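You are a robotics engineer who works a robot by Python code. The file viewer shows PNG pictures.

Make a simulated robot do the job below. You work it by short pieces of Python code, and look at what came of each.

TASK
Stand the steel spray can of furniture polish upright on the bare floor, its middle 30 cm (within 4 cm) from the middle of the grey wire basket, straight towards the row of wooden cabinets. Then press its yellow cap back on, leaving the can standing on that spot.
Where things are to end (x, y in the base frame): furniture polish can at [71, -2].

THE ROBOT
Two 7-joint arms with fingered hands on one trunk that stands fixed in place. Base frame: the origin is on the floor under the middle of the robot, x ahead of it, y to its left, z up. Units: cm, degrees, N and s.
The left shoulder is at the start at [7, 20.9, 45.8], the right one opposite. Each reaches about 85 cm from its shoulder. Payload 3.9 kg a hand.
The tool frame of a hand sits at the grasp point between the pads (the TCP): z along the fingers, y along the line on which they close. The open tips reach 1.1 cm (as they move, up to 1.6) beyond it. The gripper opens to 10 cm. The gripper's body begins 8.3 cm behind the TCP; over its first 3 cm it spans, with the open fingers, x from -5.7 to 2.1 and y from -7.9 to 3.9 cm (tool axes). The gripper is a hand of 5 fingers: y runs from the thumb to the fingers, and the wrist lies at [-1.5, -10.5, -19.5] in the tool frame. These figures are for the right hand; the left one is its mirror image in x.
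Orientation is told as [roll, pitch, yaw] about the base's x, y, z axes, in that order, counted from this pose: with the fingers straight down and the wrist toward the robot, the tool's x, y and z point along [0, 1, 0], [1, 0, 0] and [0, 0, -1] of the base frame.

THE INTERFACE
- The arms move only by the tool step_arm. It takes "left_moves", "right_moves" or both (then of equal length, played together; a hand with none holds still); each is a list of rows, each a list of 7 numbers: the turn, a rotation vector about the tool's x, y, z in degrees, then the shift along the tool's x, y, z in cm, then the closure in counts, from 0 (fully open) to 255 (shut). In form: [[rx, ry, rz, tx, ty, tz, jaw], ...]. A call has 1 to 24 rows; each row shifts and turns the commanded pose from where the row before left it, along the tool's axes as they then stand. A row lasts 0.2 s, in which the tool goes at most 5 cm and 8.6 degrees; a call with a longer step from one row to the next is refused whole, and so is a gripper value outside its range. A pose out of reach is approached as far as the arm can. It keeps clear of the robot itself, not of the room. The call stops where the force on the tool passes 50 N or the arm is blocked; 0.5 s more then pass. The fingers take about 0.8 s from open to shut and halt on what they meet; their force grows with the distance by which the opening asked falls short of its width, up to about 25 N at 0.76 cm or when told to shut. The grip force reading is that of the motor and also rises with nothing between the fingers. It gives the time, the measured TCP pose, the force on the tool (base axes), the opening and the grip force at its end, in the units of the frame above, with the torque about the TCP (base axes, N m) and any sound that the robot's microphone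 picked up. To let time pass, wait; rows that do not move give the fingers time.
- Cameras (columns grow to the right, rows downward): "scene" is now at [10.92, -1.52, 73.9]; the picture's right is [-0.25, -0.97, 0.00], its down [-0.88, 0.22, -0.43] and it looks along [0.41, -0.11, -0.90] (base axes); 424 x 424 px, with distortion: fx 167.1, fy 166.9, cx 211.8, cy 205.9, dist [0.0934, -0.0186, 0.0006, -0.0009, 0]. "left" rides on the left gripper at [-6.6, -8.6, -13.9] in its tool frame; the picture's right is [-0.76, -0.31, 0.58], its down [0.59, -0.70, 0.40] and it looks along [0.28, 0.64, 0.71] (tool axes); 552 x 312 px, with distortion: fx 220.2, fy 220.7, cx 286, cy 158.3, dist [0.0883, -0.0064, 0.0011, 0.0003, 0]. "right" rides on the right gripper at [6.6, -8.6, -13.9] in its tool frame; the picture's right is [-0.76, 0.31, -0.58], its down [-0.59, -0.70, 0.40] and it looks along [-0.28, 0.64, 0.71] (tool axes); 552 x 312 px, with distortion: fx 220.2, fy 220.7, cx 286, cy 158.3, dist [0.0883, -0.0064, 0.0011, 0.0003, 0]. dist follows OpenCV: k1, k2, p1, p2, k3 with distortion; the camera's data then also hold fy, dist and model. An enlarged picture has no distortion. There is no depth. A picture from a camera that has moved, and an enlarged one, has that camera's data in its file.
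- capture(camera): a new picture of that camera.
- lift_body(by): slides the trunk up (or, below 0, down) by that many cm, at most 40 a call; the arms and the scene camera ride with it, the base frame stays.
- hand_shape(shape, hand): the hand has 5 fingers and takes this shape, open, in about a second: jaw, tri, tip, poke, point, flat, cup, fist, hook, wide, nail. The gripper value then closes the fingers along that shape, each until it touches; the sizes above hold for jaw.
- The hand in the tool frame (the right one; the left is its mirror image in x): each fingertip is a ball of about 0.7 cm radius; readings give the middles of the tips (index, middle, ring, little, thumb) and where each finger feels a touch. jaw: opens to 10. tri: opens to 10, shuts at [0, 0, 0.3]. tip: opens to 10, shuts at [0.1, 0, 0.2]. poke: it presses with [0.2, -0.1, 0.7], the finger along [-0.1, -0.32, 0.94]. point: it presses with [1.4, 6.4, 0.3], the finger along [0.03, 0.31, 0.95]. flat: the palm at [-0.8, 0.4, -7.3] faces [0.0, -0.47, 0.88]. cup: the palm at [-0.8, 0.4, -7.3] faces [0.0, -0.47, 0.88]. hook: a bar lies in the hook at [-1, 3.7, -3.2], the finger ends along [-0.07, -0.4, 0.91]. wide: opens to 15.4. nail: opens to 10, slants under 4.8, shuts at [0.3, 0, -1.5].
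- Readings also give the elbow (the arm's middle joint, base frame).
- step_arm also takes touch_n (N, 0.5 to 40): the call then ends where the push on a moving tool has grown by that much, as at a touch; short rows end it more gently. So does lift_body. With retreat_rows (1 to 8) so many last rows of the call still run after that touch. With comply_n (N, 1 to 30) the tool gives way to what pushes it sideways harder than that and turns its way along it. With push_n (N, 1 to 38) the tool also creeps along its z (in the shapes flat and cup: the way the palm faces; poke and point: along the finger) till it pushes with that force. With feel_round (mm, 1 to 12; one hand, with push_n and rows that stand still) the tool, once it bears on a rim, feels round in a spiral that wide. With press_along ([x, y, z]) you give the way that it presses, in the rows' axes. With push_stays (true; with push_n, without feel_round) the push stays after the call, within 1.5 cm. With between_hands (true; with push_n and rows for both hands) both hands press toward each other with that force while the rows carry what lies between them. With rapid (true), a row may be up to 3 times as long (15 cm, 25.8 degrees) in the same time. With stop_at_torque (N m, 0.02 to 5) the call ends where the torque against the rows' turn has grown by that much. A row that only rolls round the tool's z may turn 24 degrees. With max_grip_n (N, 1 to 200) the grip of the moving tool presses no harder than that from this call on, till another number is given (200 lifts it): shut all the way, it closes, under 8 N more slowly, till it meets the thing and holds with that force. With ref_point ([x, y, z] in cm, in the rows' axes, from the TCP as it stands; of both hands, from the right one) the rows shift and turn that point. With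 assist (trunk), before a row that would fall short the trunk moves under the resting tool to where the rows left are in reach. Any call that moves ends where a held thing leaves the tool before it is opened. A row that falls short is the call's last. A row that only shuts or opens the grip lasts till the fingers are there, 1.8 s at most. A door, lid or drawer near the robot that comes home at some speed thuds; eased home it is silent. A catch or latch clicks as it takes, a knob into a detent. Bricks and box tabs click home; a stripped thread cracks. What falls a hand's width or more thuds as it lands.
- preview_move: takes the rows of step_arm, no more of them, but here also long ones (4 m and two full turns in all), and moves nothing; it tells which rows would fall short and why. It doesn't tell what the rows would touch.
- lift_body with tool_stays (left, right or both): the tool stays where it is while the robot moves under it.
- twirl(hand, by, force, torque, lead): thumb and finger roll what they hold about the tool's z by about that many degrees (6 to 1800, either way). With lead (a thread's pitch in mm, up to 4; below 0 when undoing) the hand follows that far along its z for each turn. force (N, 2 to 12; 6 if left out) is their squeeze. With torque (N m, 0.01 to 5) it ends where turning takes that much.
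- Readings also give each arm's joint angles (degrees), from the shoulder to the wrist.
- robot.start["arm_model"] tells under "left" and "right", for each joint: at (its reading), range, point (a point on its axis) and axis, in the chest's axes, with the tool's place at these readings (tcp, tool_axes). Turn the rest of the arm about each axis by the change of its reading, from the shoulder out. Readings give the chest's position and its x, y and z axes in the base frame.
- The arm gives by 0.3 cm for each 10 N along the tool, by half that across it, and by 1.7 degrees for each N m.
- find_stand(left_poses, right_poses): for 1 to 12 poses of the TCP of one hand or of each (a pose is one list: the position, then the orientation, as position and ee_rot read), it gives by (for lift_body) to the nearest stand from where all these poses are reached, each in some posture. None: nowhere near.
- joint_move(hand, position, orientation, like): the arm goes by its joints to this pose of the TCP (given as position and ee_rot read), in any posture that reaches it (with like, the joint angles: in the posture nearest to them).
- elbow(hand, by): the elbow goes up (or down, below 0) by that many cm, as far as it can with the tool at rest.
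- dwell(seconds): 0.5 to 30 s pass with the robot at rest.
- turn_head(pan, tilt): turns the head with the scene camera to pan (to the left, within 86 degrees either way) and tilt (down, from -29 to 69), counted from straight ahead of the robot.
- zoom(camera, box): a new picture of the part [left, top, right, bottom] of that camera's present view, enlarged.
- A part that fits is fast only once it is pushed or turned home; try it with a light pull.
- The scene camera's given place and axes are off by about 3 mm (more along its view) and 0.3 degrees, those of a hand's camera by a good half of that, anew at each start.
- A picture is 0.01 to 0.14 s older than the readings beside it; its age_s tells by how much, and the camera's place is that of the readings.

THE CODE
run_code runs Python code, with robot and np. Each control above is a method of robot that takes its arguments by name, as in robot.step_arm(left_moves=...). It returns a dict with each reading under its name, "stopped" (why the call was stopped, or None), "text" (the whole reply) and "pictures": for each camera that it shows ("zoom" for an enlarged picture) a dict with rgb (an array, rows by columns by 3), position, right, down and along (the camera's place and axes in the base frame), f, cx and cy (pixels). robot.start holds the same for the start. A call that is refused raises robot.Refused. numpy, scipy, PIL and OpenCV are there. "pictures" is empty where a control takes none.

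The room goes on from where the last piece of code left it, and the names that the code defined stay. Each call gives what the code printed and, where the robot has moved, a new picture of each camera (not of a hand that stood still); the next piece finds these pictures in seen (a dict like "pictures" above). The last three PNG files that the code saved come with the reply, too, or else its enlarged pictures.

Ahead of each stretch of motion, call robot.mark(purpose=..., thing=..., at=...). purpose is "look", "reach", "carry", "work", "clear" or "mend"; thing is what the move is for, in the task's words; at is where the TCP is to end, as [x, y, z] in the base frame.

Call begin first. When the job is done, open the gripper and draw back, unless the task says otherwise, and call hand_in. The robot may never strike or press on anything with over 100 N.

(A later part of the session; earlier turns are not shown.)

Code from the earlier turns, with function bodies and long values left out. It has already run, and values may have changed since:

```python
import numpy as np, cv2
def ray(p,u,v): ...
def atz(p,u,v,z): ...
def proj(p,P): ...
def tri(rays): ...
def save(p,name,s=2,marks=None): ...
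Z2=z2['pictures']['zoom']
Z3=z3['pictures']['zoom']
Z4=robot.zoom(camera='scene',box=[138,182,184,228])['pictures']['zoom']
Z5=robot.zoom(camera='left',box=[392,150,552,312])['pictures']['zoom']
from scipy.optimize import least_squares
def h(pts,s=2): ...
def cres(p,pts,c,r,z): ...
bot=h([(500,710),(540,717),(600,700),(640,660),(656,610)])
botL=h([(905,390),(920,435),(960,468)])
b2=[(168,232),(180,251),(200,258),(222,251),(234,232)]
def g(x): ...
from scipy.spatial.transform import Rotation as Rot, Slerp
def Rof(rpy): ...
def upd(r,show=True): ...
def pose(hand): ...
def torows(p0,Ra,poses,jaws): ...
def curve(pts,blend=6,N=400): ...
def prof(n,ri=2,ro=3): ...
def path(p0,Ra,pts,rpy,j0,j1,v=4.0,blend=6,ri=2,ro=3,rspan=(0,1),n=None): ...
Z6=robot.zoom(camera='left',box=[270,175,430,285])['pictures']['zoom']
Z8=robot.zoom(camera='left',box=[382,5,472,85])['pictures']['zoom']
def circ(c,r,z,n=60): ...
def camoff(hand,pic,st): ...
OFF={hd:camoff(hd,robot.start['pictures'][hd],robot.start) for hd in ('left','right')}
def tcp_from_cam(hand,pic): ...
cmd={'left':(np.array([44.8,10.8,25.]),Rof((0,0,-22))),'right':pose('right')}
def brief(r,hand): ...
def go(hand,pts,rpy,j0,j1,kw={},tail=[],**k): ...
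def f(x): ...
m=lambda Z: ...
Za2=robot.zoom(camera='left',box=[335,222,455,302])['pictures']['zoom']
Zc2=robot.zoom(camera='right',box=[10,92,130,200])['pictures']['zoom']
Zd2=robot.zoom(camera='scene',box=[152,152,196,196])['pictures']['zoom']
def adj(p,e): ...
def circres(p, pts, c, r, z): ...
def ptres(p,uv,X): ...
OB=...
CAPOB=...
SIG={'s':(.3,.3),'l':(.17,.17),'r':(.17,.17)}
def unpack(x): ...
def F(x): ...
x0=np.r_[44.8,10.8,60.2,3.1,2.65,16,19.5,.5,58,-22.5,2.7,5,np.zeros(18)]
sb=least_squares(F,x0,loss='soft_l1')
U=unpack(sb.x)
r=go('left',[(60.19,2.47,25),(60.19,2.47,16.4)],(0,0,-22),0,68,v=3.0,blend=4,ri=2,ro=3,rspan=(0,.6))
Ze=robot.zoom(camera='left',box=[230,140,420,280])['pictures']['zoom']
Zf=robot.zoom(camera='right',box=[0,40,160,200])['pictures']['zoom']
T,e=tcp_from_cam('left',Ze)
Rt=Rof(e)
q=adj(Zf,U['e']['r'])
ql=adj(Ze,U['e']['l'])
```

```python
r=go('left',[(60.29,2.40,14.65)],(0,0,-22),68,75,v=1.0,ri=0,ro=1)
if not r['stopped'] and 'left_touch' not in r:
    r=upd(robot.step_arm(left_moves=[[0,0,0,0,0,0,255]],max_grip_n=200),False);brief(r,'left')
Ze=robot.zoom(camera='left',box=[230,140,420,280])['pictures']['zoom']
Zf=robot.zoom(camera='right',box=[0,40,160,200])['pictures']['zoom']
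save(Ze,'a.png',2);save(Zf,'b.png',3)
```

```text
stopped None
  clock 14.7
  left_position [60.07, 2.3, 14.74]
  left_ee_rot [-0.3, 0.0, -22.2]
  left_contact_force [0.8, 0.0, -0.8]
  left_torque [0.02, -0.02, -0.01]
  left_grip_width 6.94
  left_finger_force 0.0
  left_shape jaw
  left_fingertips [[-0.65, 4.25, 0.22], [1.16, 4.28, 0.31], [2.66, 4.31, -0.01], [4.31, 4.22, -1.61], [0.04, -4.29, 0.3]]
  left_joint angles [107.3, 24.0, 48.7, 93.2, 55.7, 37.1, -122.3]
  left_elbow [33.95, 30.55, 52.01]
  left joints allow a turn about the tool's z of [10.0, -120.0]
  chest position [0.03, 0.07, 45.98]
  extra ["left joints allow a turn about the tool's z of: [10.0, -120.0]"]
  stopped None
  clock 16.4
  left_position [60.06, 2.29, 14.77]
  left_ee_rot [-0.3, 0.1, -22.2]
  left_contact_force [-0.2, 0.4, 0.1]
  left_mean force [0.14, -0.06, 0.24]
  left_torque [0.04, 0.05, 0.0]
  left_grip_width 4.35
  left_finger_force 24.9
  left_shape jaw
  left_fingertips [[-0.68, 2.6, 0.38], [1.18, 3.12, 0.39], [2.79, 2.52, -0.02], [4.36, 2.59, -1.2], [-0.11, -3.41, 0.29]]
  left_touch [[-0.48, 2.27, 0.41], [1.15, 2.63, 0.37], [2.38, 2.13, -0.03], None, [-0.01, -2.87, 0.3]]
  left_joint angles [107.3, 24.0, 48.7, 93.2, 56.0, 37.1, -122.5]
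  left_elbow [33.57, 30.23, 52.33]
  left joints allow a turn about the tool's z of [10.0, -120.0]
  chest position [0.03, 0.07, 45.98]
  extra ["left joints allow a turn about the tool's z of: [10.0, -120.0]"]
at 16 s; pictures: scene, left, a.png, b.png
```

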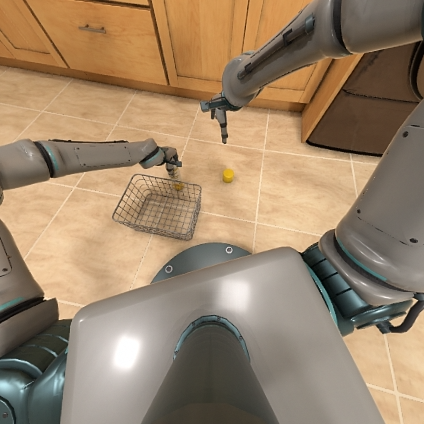

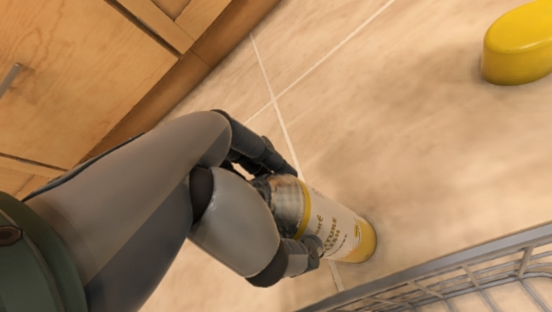

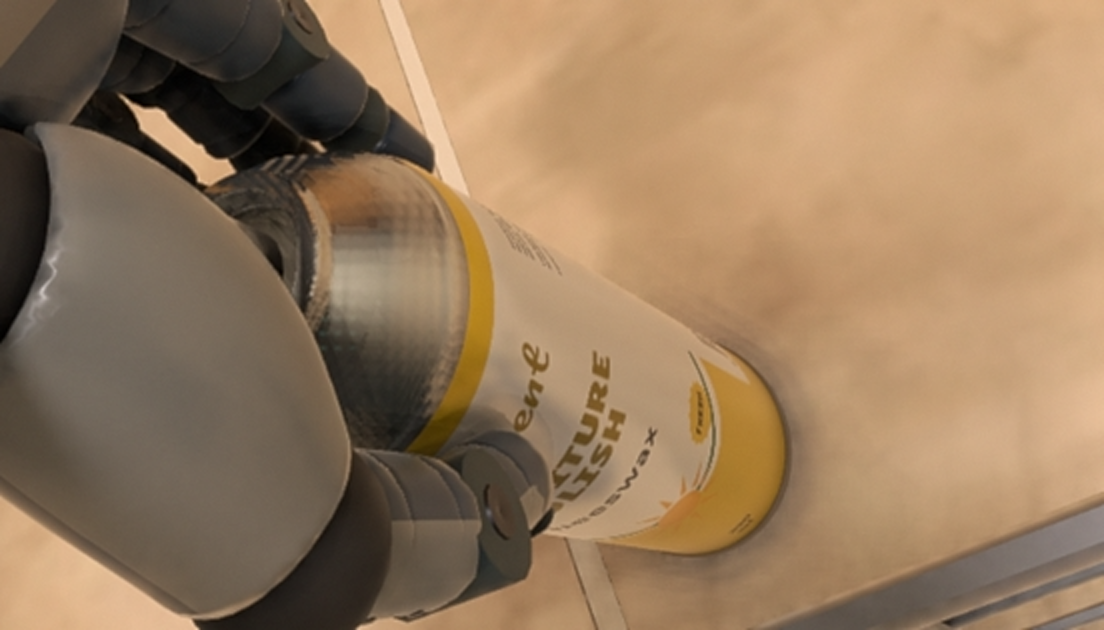

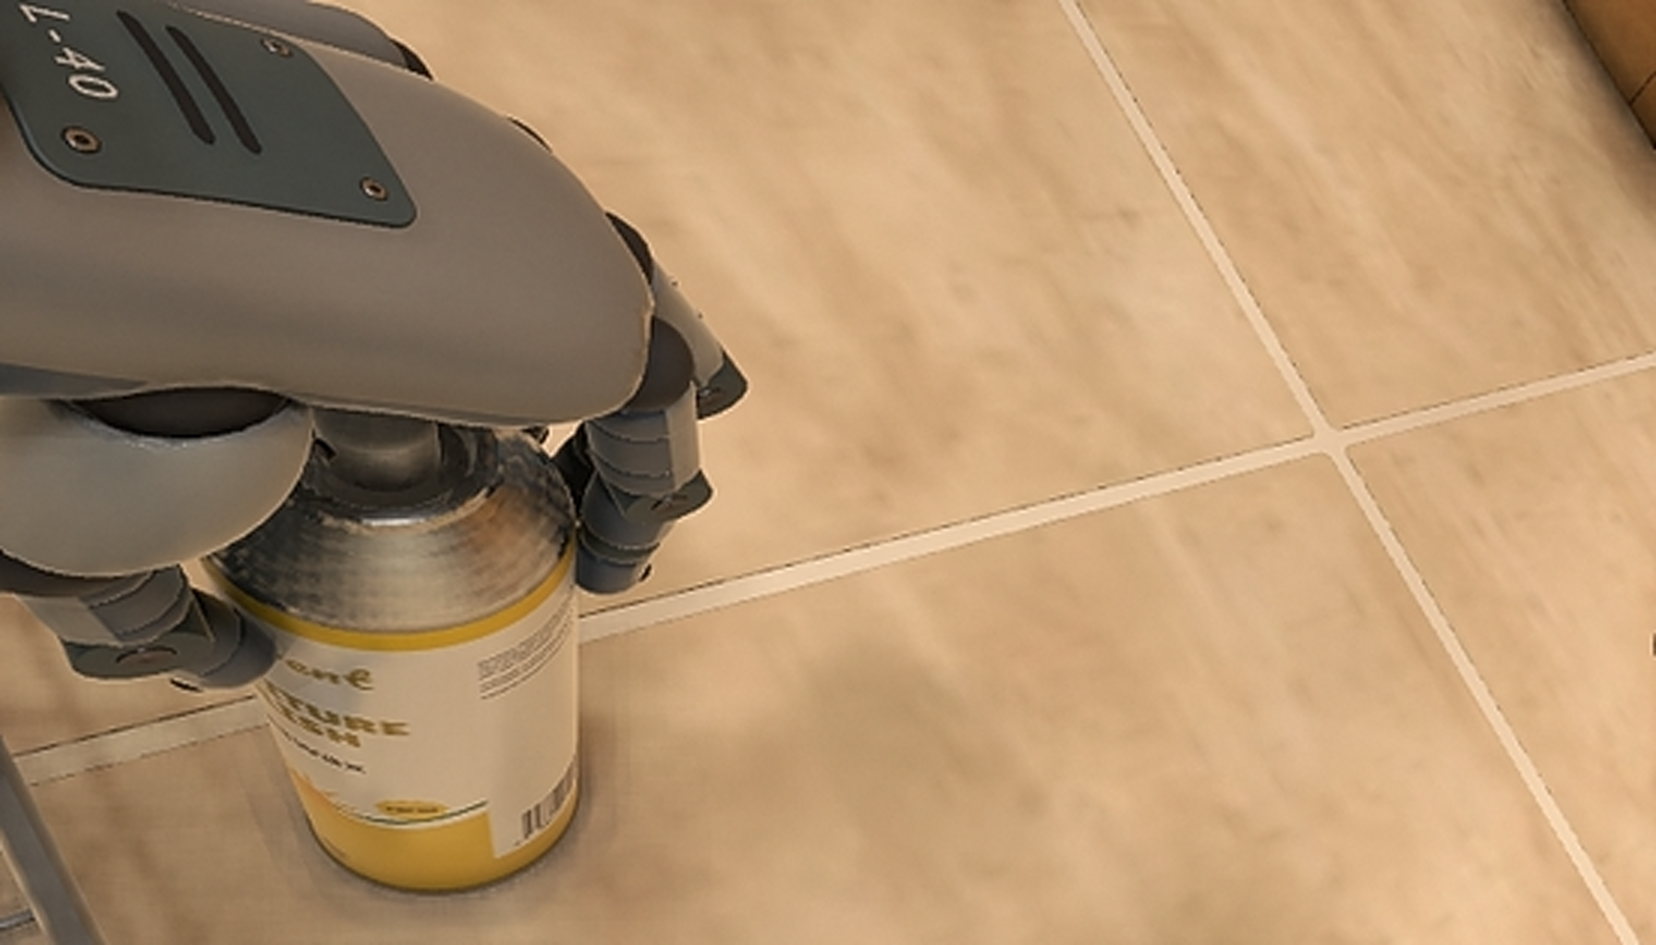

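```python
robot.mark(purpose='carry',thing='furniture polish can',at=[71.4,-2.6,14.7])
r=go('left',[(60.5,2.3,16.3)],(0,0,-22),255,255,v=0.7,ri=1,ro=1)
Ze2=robot.zoom(camera='left',box=[230,140,420,280])['pictures']['zoom']
Zf2=robot.zoom(camera='right',box=[0,40,160,200])['pictures']['zoom']
save(Ze2,'a.png',2);save(Zf2,'b.png',3)
```

```text
stopped None
  clock 17.6
  left_position [60.37, 2.29, 16.34]
  left_ee_rot [-0.3, 0.1, -22.2]
  left_contact_force [0.0, -0.1, -1.9]
  left_torque [-0.05, 0.0, 0.02]
  left_grip_width 4.02
  left_finger_force 24.8
  left_shape jaw
  left_fingertips [[-0.61, 2.69, 0.4], [1.18, 3.12, 0.39], [2.79, 2.52, -0.02], [4.28, 2.48, -1.2], [-0.11, -3.41, 0.29]]
  left_touch [[-0.4, 2.25, 0.36], [1.01, 2.61, 0.38], [2.38, 2.15, -0.07], None, [0.1, -2.94, 0.29]]
  left_joint angles [109.3, 24.1, 48.9, 93.4, 59.2, 37.6, -125.0]
  left_elbow [33.23, 30.58, 53.06]
  left joints allow a turn about the tool's z of [10.0, -120.0]
  chest position [0.04, 0.07, 45.98]
  extra ["left joints allow a turn about the tool's z of: [10.0, -120.0]"]
at 18 s; pictures: scene, left, a.png, b.png
```

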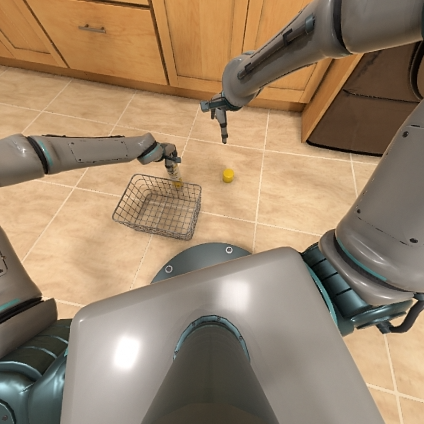

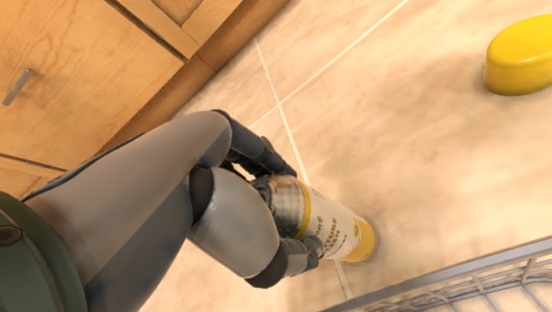

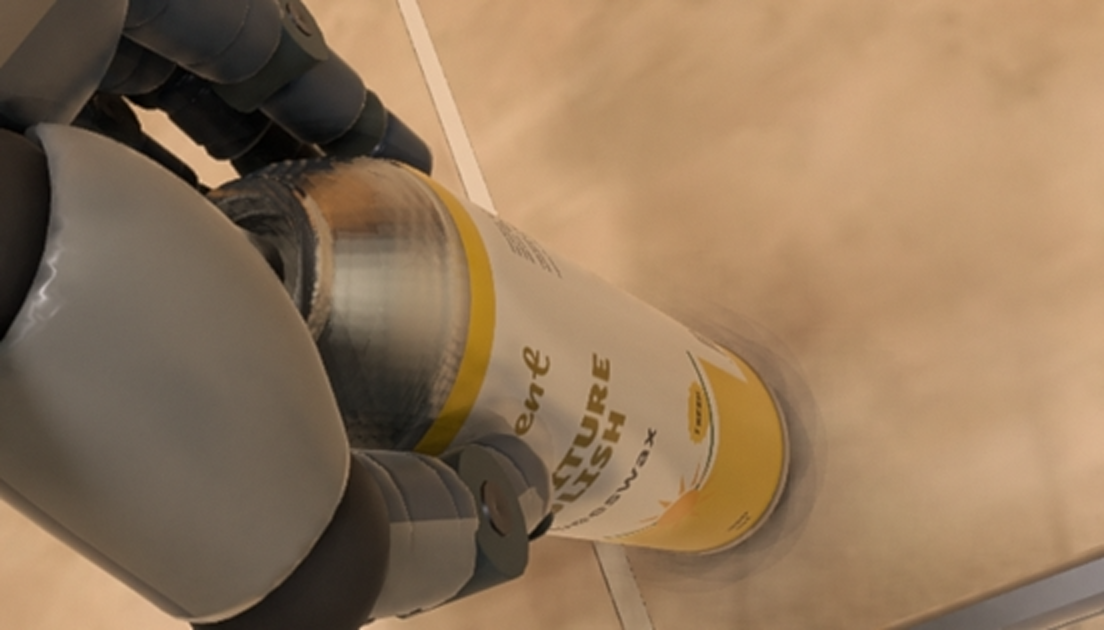

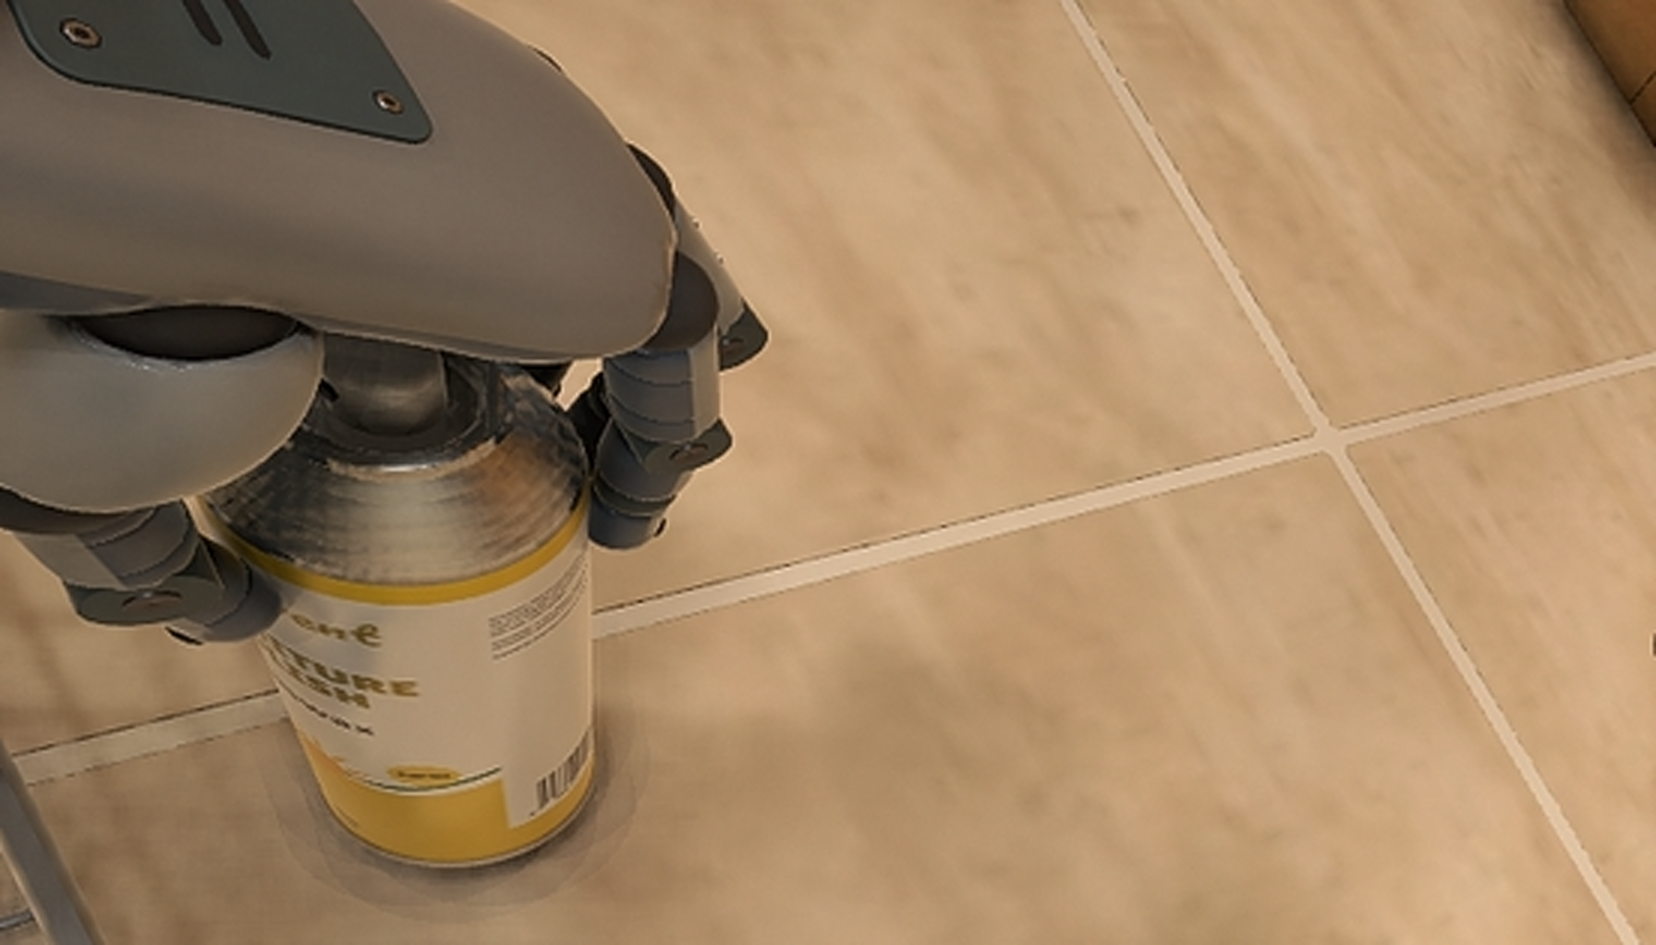

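```python
r=go('left',[(69.5,-1.7,16.5),(71.5,-2.6,16.2),(71.5,-2.6,15.5)],(0,0,-22),255,255,v=1.6,blend=[2,.6],ri=3,ro=4)
if not r['stopped']:
    r=go('left',[(71.5,-2.6,14.2)],(0,0,-22),255,255,v=0.25,ri=0,ro=0,kw=dict(touch_n=2.5))
Ze3=robot.zoom(camera='left',box=[230,140,420,280])['pictures']['zoom']
Zf3=robot.zoom(camera='right',box=[80,40,240,200])['pictures']['zoom']
save(Ze3,'a.png',2);save(Zf3,'b.png',3)
```

```text
stopped None
  clock 20.5
  left_position [71.37, -2.62, 15.54]
  left_ee_rot [-0.4, 0.1, -22.2]
  left_contact_force [-0.5, -0.7, -1.8]
  left_torque [-0.02, -0.01, -0.01]
  left_grip_width 3.89
  left_finger_force 25.4
  left_shape jaw
  left_fingertips [[-0.61, 2.69, 0.4], [1.18, 3.12, 0.39], [2.77, 2.63, 0.04], [4.28, 2.48, -1.2], [-0.01, -3.29, 0.27]]
  left_touch [[-0.37, 2.27, 0.35], [1.12, 2.59, 0.43], [2.43, 2.18, 0.01], None, [0.14, -2.95, 0.28]]
  left_joint angles [93.6, 5.2, 58.2, 50.3, 85.7, 40.1, -161.3]
  left_elbow [36.16, 21.03, 46.08]
  left joints allow a turn about the tool's z of [0.0, -50.0]
  chest position [0.05, 0.07, 45.98]
  extra ["left joints allow a turn about the tool's z of: [0.0, -50.0]"]
  stopped stopped in row 6 (left hand): the force on the tool changed by as much as was asked; the commanded pose now lies on the row's line, as far along as the tool got
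  clock 22.1
  left_position [71.33, -2.64, 14.85]
  left_ee_rot [-0.3, 0.1, -22.2]
  left_contact_force [0.4, 0.0, -2.0]
  left_torque [-0.01, 0.05, 0.02]
  left_grip_width 3.89
  left_finger_force 25.3
  left_shape jaw
  left_fingertips [[-0.61, 2.69, 0.4], [1.18, 3.12, 0.39], [2.77, 2.63, 0.04], [4.28, 2.48, -1.2], [-0.01, -3.29, 0.27]]
  left_touch [[-0.43, 2.31, 0.34], [1.03, 2.67, 0.4], [2.47, 2.23, 0.04], None, [0.23, -2.84, 0.24]]
  left_joint angles [92.5, 4.8, 58.2, 49.4, 85.6, 39.5, -161.2]
  left_elbow [35.98, 20.69, 45.7]
  left joints allow a turn about the tool's z of [0.0, -50.0]
  chest position [0.04, 0.07, 45.97]
  extra ["left joints allow a turn about the tool's z of: [0.0, -50.0]", "stopped in row 6 (left hand): the force on the tool changed by as much as was asked; the commanded pose now lies on the row's line, as far along as the tool got"]
at 22 s; pictures: scene, left, a.png, b.png
```

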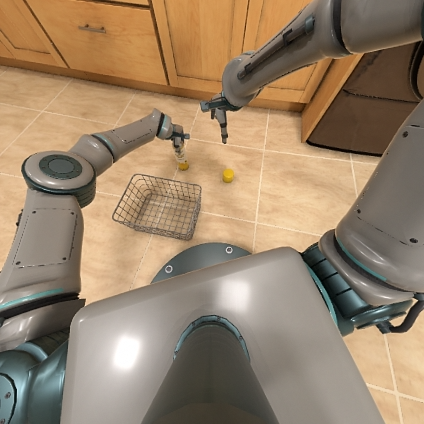

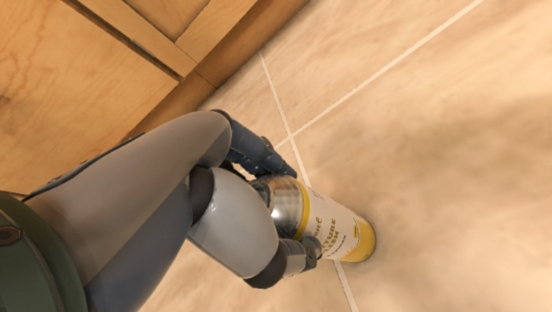

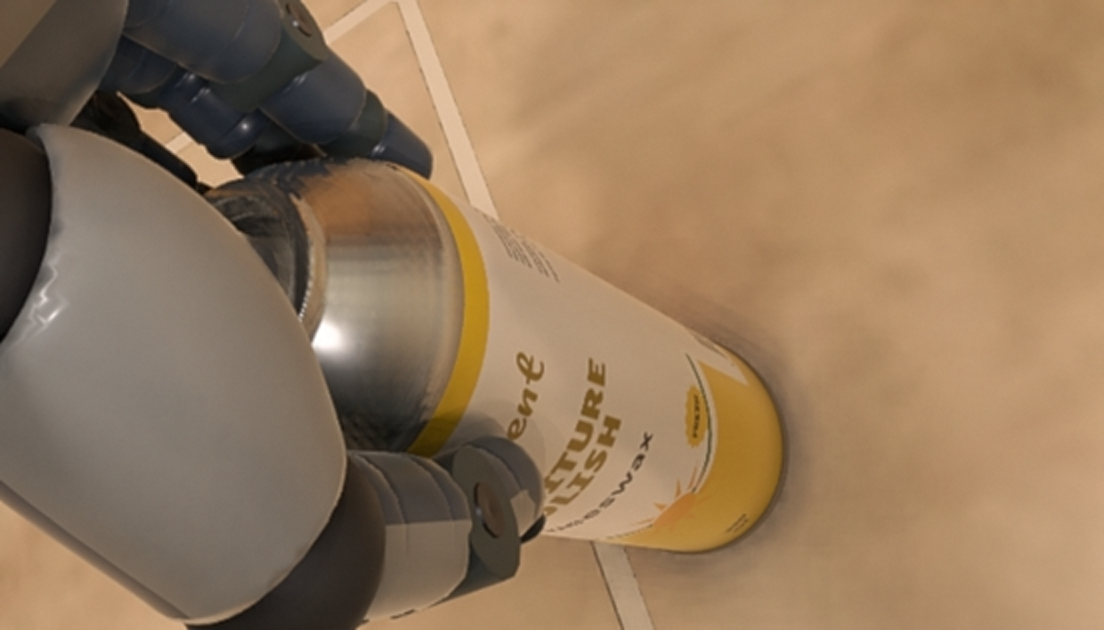

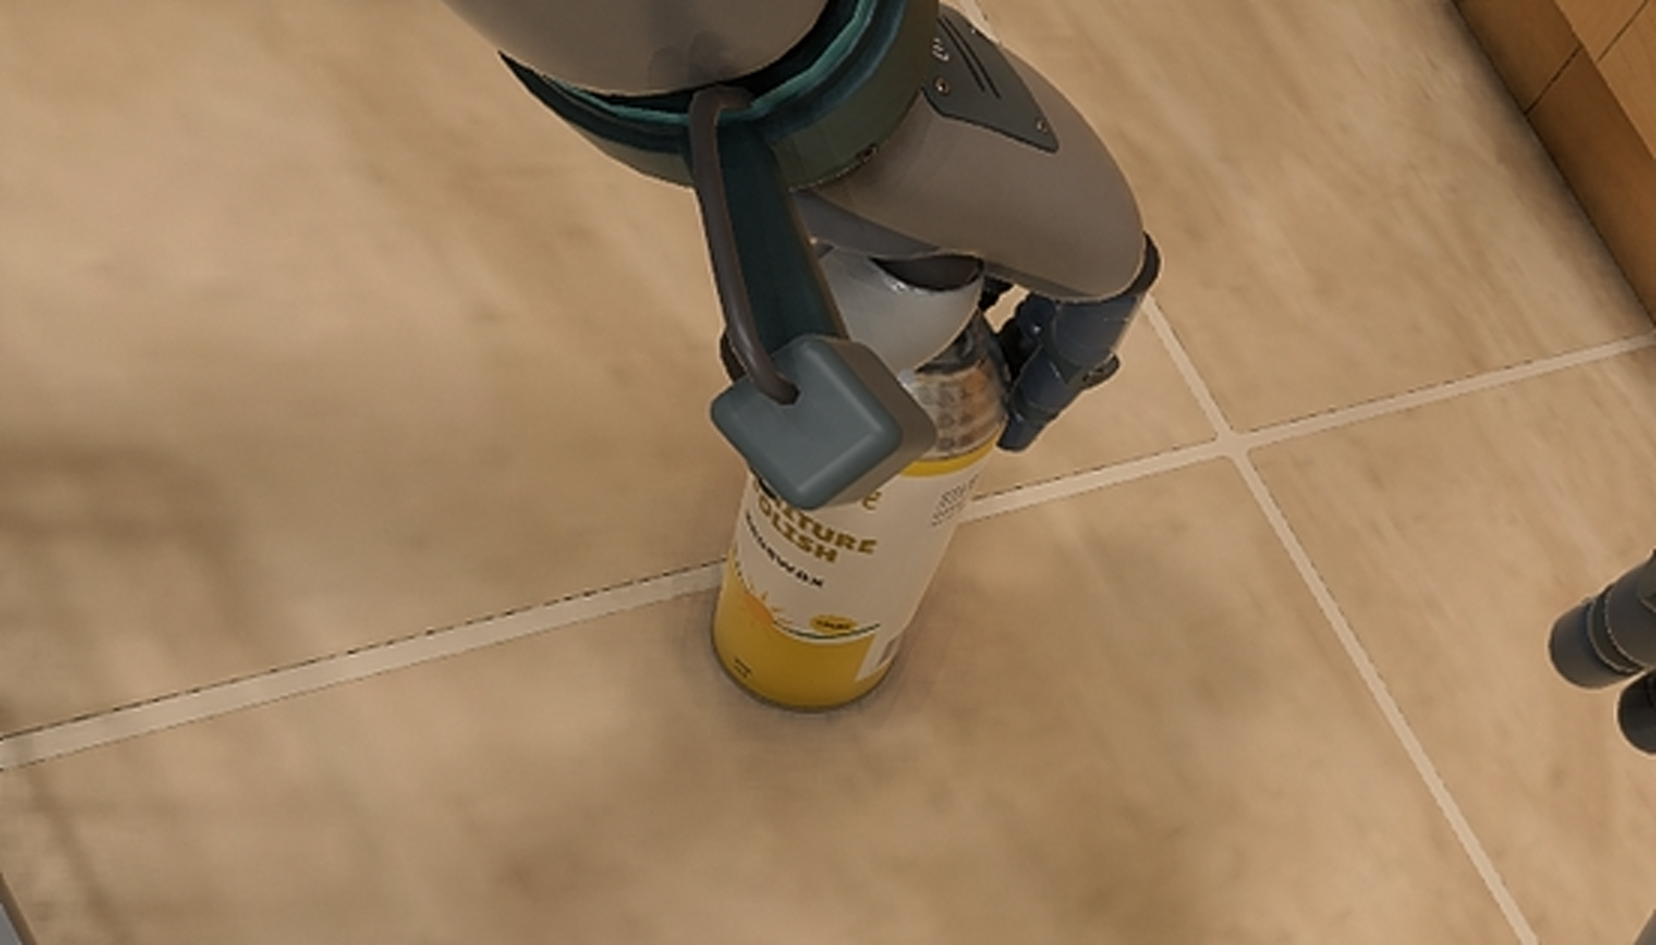

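```python
p0=np.array([71.5,-2.6,14.8]);Rl=Rof((0,0,-22))
rows,ps=path(p0-[0,0,.1],Rl,[(71.5,-2.6,27),(67,19,29)],(0,0,-22),50,0,v=3.6,blend=4.5,ri=3,ro=3)
pre=[[0,0,0,0,0,0.1,255],[0,0,0,0,0,0,50]]
print(np.array([q for q,_ in ps]).round(1))
pv=robot.preview_move(left_moves=pre+rows)['text'];print(pv)
if pv.startswith('every row'):
    robot.mark(purpose='clear',thing='furniture polish can',at=[67,19,29])
    r=upd(robot.step_arm(left_moves=pre+rows),False);brief(r,'left');cmd['left']=ps[-1]
```

```text
[[71.5 -2.6 15.5]
 [71.5 -2.6 17.2]
 [71.5 -2.6 19.6]
 [71.5 -2.6 22.9]
 [71.3 -1.5 26. ]
 [70.7  1.3 27.4]
 [70.   4.6 27.7]
 [69.3  7.8 28. ]
 [68.7 11.  28.3]
 [68.  14.2 28.6]
 [67.5 16.6 28.8]
 [67.2 18.2 28.9]
 [67.  19.  29. ]]
left hand would fall short: row 12, 13, 14, 15 (row 12: joint 7 at its end (1 is at the shoulder); short by 0.8 cm and 0.0 degrees; another posture of the arm reaches the last pose; with assist the robot looks for a place from which the rows are in reach)
left fingertips at the last pose, as now bent (base frame): [[69.2, 17.5, 28.6], [70.3, 18.9, 28.6], [70.4, 20.7, 29.0], [70.9, 22.1, 30.2], [63.9, 20.3, 28.7]]
at 22 s; pictures: scene
```

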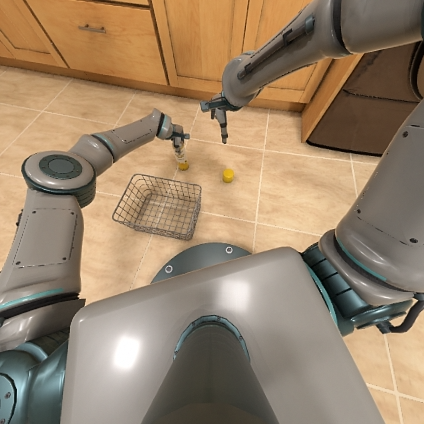

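```python
pre=[[0,0,0,0,0,0.1,255],[0,0,0,0,0,0,50]]
def campic(hand,p,R):
    o,M=OFF[hand];C=R@M;q=dict(robot.start['pictures'][hand]);q['position']=p+R@o;q['right'],q['down'],q['along']=C.T;return q
for end,yaw in (((63,18,27),-15),((62,18,27),-22),((64,18,27),-8),((61,19,28),-12),((60,17,26),-20)):
    rows,ps=path(p0-[0,0,.1],Rl,[(71.2,-2.5,26.5),end],(0,0,yaw),50,0,v=3.6,blend=4,ri=3,ro=3,rspan=(.2,1))
    print(end,yaw,robot.preview_move(left_moves=pre+rows)['text'].split('\n')[0][:150],proj(campic('left',*ps[-1]),[(71.4,-1.9,16),(71.4,-1.9,24),(58,-22.8,3)]).round().tolist())
```

```text
(63, 18, 27) -15 every row is in reach [[409.0, 67.0], [396.0, 11.0], [718.0, 9.0]]
(62, 18, 27) -22 every row is in reach [[381.0, 69.0], [362.0, 19.0], [621.0, 7.0]]
(64, 18, 27) -8 every row is in reach [[442.0, 68.0], [436.0, 5.0], [846.0, 22.0]]
(61, 19, 28) -12 every row is in reach [[414.0, 61.0], [402.0, 6.0], [722.0, 10.0]]
(60, 17, 26) -20 every row is in reach [[367.0, 67.0], [346.0, 17.0], [609.0, 8.0]]
at 22 s; pictures: scene
```

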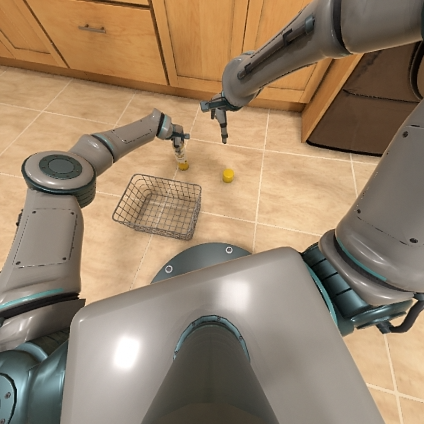

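```python
end,yaw=(63,18,28),-17
rows,ps=path(p0-[0,0,.1],Rl,[(71.3,-2.55,26.5),end],(0,0,yaw),50,0,v=3.6,blend=4,ri=3,ro=3,rspan=(.2,1))
pv=robot.preview_move(left_moves=pre+rows)['text'];print(pv)
if pv.startswith('every row'):
    robot.mark(purpose='clear',thing='furniture polish can',at=list(end))
    r=upd(robot.step_arm(left_moves=pre+rows),False);brief(r,'left');cmd['left']=ps[-1]
```

```text
every row is in reach
left fingertips at the last pose, as now bent (base frame): [[65.4, 16.7, 27.6], [66.3, 18.2, 27.6], [66.3, 19.9, 28.0], [66.6, 21.4, 29.2], [59.8, 19.0, 27.7]]
  stopped None
  clock 26.5
  left_position [62.96, 17.94, 28.1]
  left_ee_rot [-0.3, 0.0, -17.1]
  left_contact_force [1.1, 0.1, -0.5]
  left_torque [0.0, 0.0, 0.01]
  left_grip_width 9.97
  left_finger_force 0.1
  left_shape jaw
  left_fingertips [[-0.66, 5.63, -0.05], [1.13, 5.76, 0.48], [2.8, 5.9, -0.02], [4.31, 5.42, -2.07], [0.04, -5.83, 0.32]]
  left_joint angles [122.3, 47.5, 50.5, 95.9, 79.1, 47.5, -160.9]
  left_elbow [25.56, 40.56, 55.61]
  left joints allow a turn about the tool's z of [0.0, -140.0]
  chest position [0.03, 0.07, 45.98]
  extra ["left joints allow a turn about the tool's z of: [0.0, -140.0]"]
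at 27 s; pictures: scene, left
```

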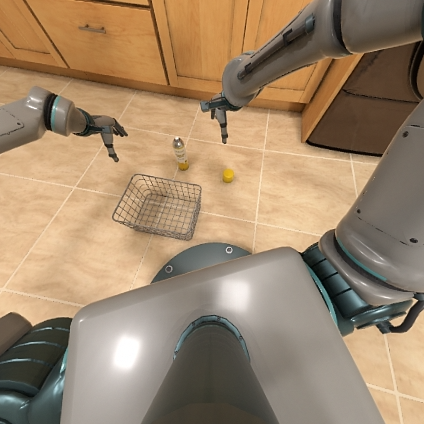

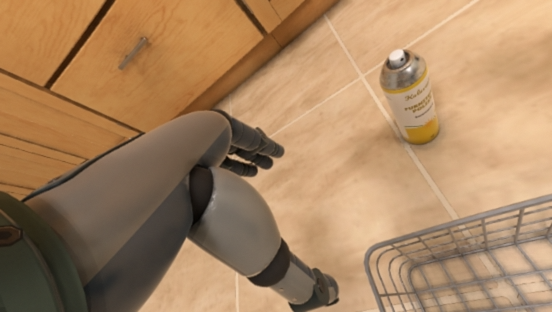

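```python
Zg=robot.zoom(camera='left',box=[355,42,465,150])['pictures']['zoom']
Zh=robot.zoom(camera='right',box=[115,85,225,175])['pictures']['zoom']
Zi=robot.zoom(camera='scene',box=[160,132,202,174])['pictures']['zoom']
c3=np.array([71.5,-2.0])
def mk(Z,cam,c):
    q=adj(Z,U['e'][cam]);return np.vstack([proj(q,circ(c,U['r'],.1,40)),proj(q,circ(c,U['r'],U['hs'],40)),proj(q,[[*c,U['hn']]])])
save(Zg,'a.png',3,mk(Zg,'l',c3));save(Zh,'b.png',3,mk(Zh,'r',c3));save(Zi,'c.png',2,mk(Zi,'s',c3))
```

```text
at 27 s; pictures: a.png, b.png, c.png
```

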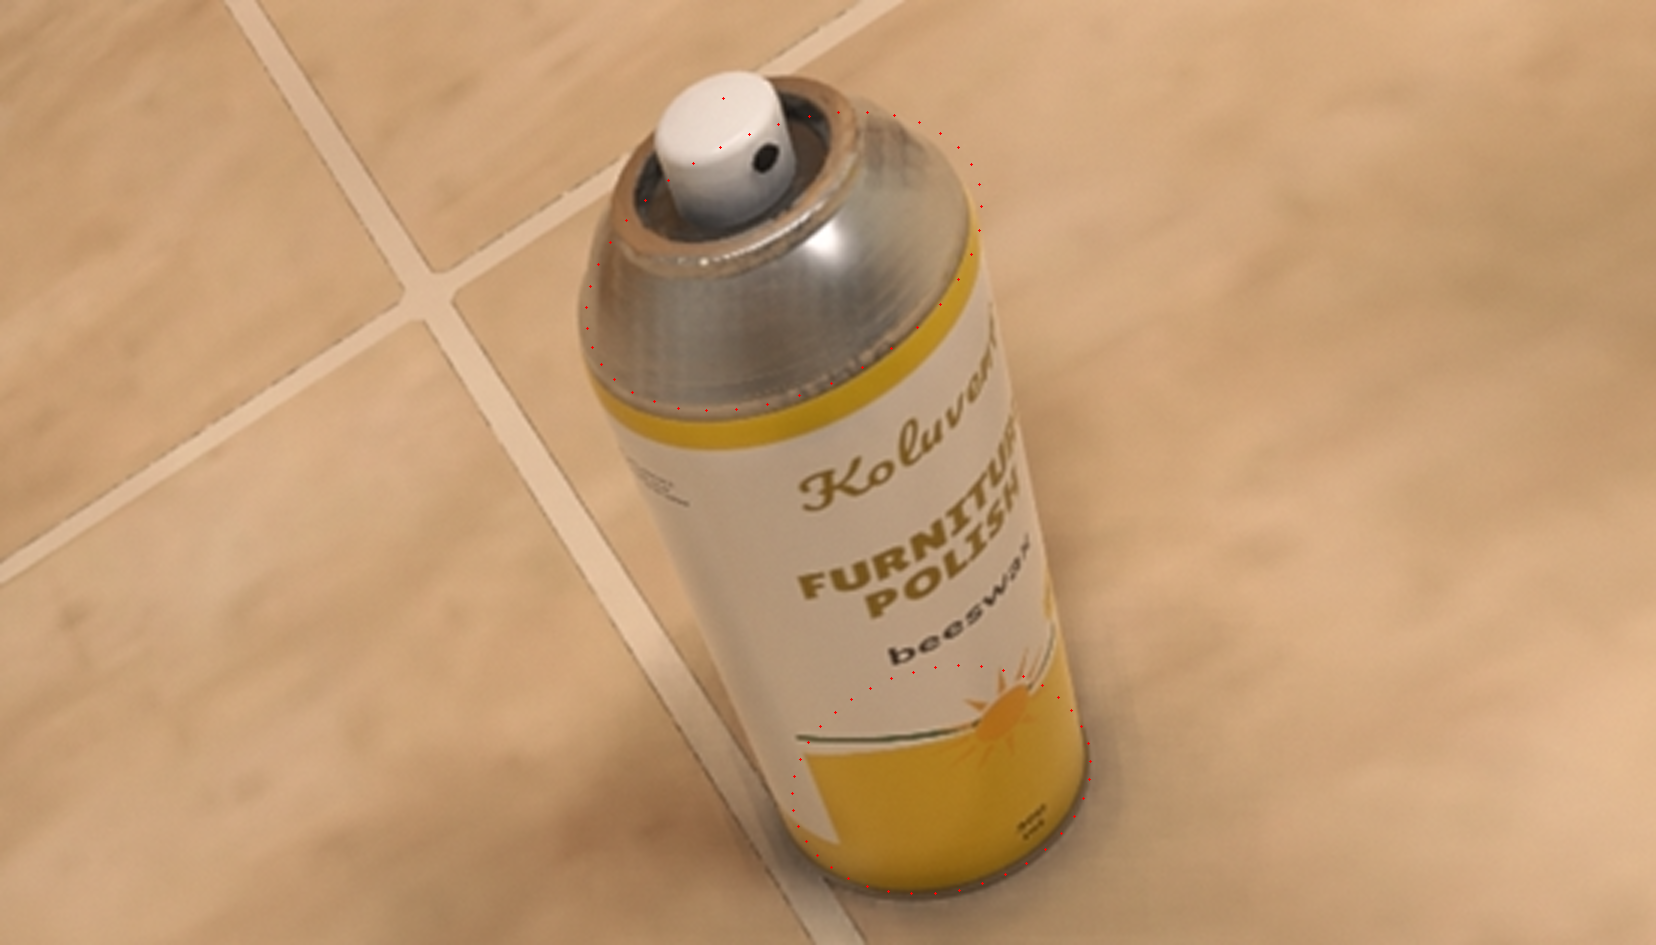

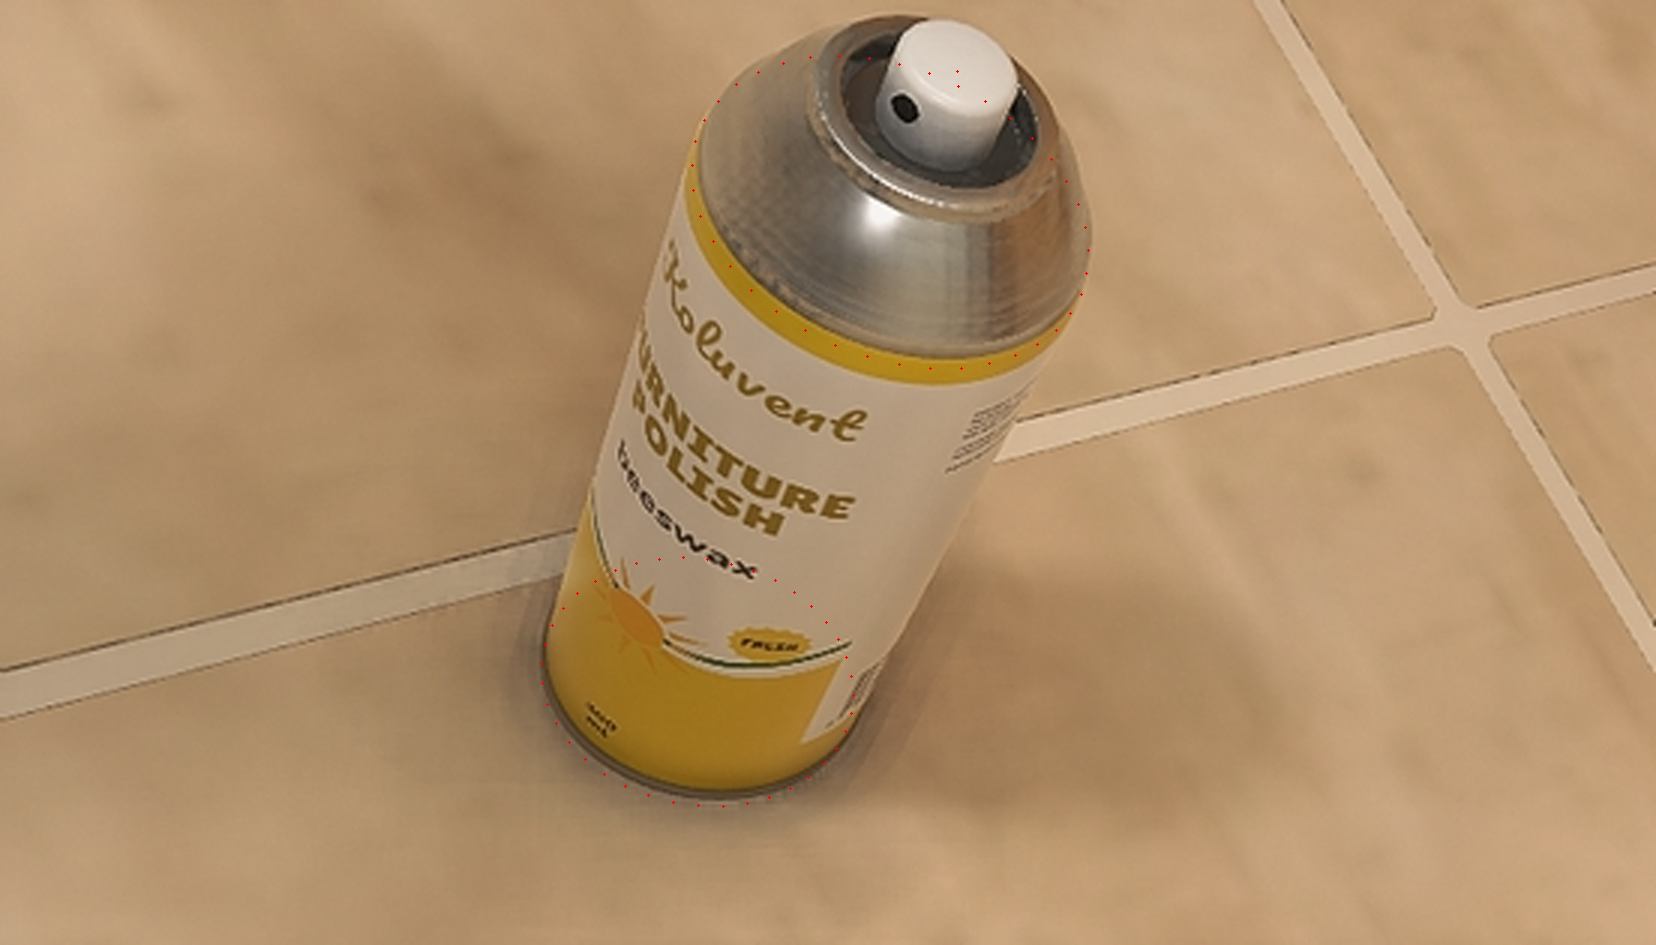

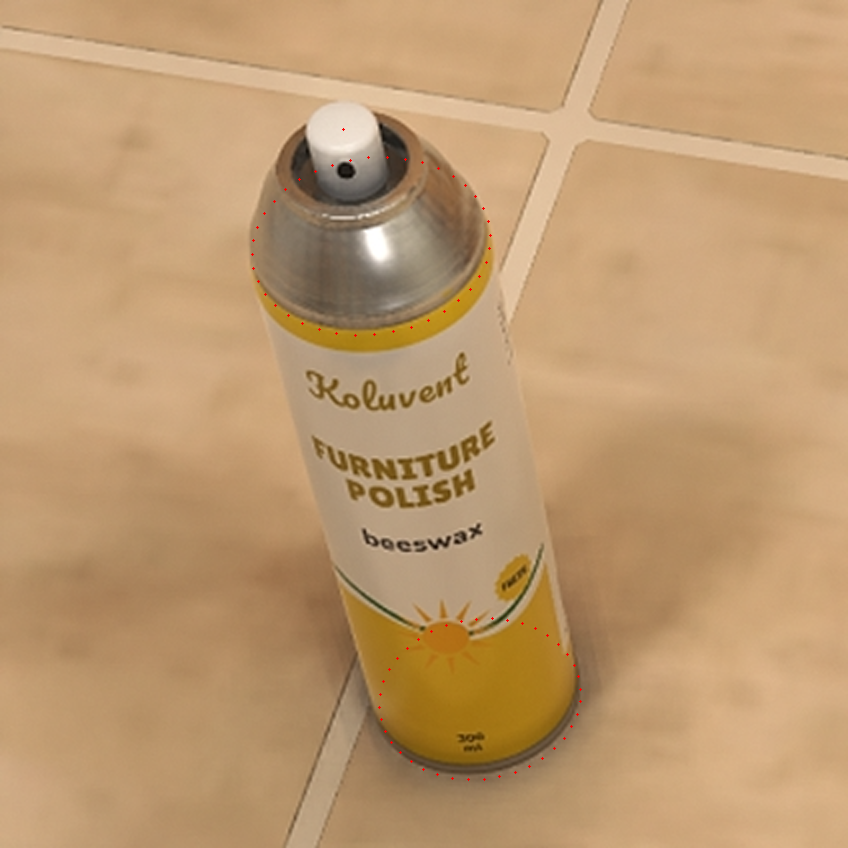

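```python
OB+=[('l',Zg,2,'bot',h([(790,842),(850,885),(920,898),(1000,882),(1062,835),(1090,765)],3)),('l',Zg,2,'sh',h([(590,368),(640,408),(720,422),(810,402),(890,356),(950,292),(970,230)],3)),('l',Zg,2,'noz',h([(717,113)],3)),
('r',Zh,2,'bot',h([(543,660),(565,728),(630,782),(715,799),(790,785),(845,742)],3)),('r',Zh,2,'sh',h([(698,180),(735,260),(820,327),(930,358),(1010,350),(1068,312)],3)),('r',Zh,2,'noz',h([(956,60)],3)),
('s',Zi,2,'bot',h([(378,722),(415,760),(470,773),(530,758),(570,722),(581,690)])),('s',Zi,2,'sh',h([(260,285),(300,318),(360,329),(420,317),(465,287),(487,245)])),('s',Zi,2,'noz',h([(342,124)]))]
def unpack(x):
    return dict(c=[x[0:2],x[2:4],x[30:32]],r=x[4],hs=x[5],hn=x[6],zb=x[7],cc=x[8:10],cr=x[10],ch=x[11],e={'s':x[12:18],'l':x[18:24],'r':x[24:30]})
sb=least_squares(F,np.r_[sb.x,71.5,-1.9],loss='soft_l1');U=unpack(sb.x)
for k,v in U.items(): print(k,np.round(v,2) if k!='e' else {a:b.round(2) for a,b in v.items()})
print(np.sqrt(np.mean(sb.fun**2)))
p,R=cmd['right']
for yaw in (0,10,20):
    W=[(57.9,-21,20),(57.9,-22.3,10),(57.9,-22.3,2.9),(58,-22,12),(61,-17,24),(66,-9,27),(71.5,-1.3,26),(71.5,-1.3,22),(71.5,-1.3,18.5),(71.5,-1.3,28),(60,-15,32)]
    rr=torows(p,R,[(np.array(a,float),Rof((0,0,yaw))) for a in W],[0]*len(W))
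    print(yaw,robot.preview_move(right_moves=rr)['text'].split('\n')[0])
```

```text
c [[45.01 10.65]
 [60.23  2.98]
 [71.58 -1.91]]
r 2.73
hs 16.21
hn 19.5
zb 0.44
cc [ 57.92 -22.78]
cr 2.7
ch 5.03
e {'s': array([ 0.04, -0.06,  0.03, -0.08,  0.18,  0.61]), 'l': array([ 0.19, -0.17,  0.03, -0.12, -0.21,  0.02]), 'r': array([ 0.01,  0.25, -0.1 ,  0.5 , -0.16, -0.2 ])}
1.1213410977865432
0 every row is in reach
10 every row is in reach
20 every row is in reach
at 27 s; pictures: scene
```

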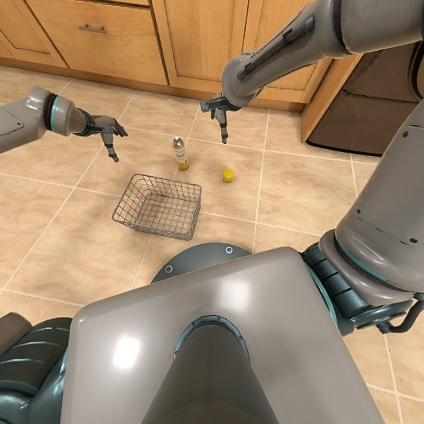

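```python
robot.mark(purpose='reach',thing='yellow cap',at=[58.1,-22.2,2.9])
rows,ps=path(*cmd['right'],[(58.13,-22.16,14),(58.13,-22.16,2.9)],(0,0,-10),0,60,v=3.6,blend=6,ri=2,ro=4,rspan=(0,.7))
pv=robot.preview_move(right_moves=rows)['text'];print(pv)
if pv.startswith('every'):
    r=go('right',[(58.13,-22.16,14),(58.13,-22.16,2.9)],(0,0,-10),0,60,v=3.6,blend=6,ri=2,ro=4,rspan=(0,.7))
    Zj=robot.zoom(camera='right',box=[170,130,340,290])['pictures']['zoom']
    q=adj(Zj,U['e']['r'])
    save(Zj,'a.png',3,np.vstack([proj(q,circ(U['cc'],U['cr'],0,40)),proj(q,circ(U['cc'],U['cr'],U['ch'],40))]))
    print(tcp_from_cam('right',Zj))
```

```text
every row is in reach
right fingertips at the last pose, as now bent (base frame): [[63.7, -22.4, 3.0], [63.6, -24.1, 2.6], [63.3, -25.8, 3.0], [62.6, -27.2, 5.1], [52.5, -21.0, 2.7]]
  stopped None
  clock 29.3
  right_position [58.22, -22.12, 3.09]
  right_ee_rot [0.3, 0.0, -9.9]
  right_contact_force [0.2, 0.0, 0.0]
  right_torque [0.0, 0.05, -0.02]
  right_grip_width 7.75
  right_finger_force 0.1
  right_shape jaw
  right_fingertips [[0.63, 4.66, 0.25], [-1.09, 4.61, 0.44], [-2.65, 4.65, 0.09], [-4.23, 4.5, -1.61], [0.0, -4.61, 0.27]]
  right_joint angles [110.2, -13.0, -12.1, 94.8, -13.3, 22.4, 25.4]
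  right_elbow [34.44, -15.1, 52.76]
  right joints allow a turn about the tool's z of [10.0, -40.0]
  chest position [0.03, 0.07, 45.98]
  extra ["right joints allow a turn about the tool's z of: [10.0, -40.0]"]
(array([ 57.91, -22.24,   2.89]), array([ 0.23,  0.21, -9.93]))
at 29 s; pictures: scene, right, a.png
```

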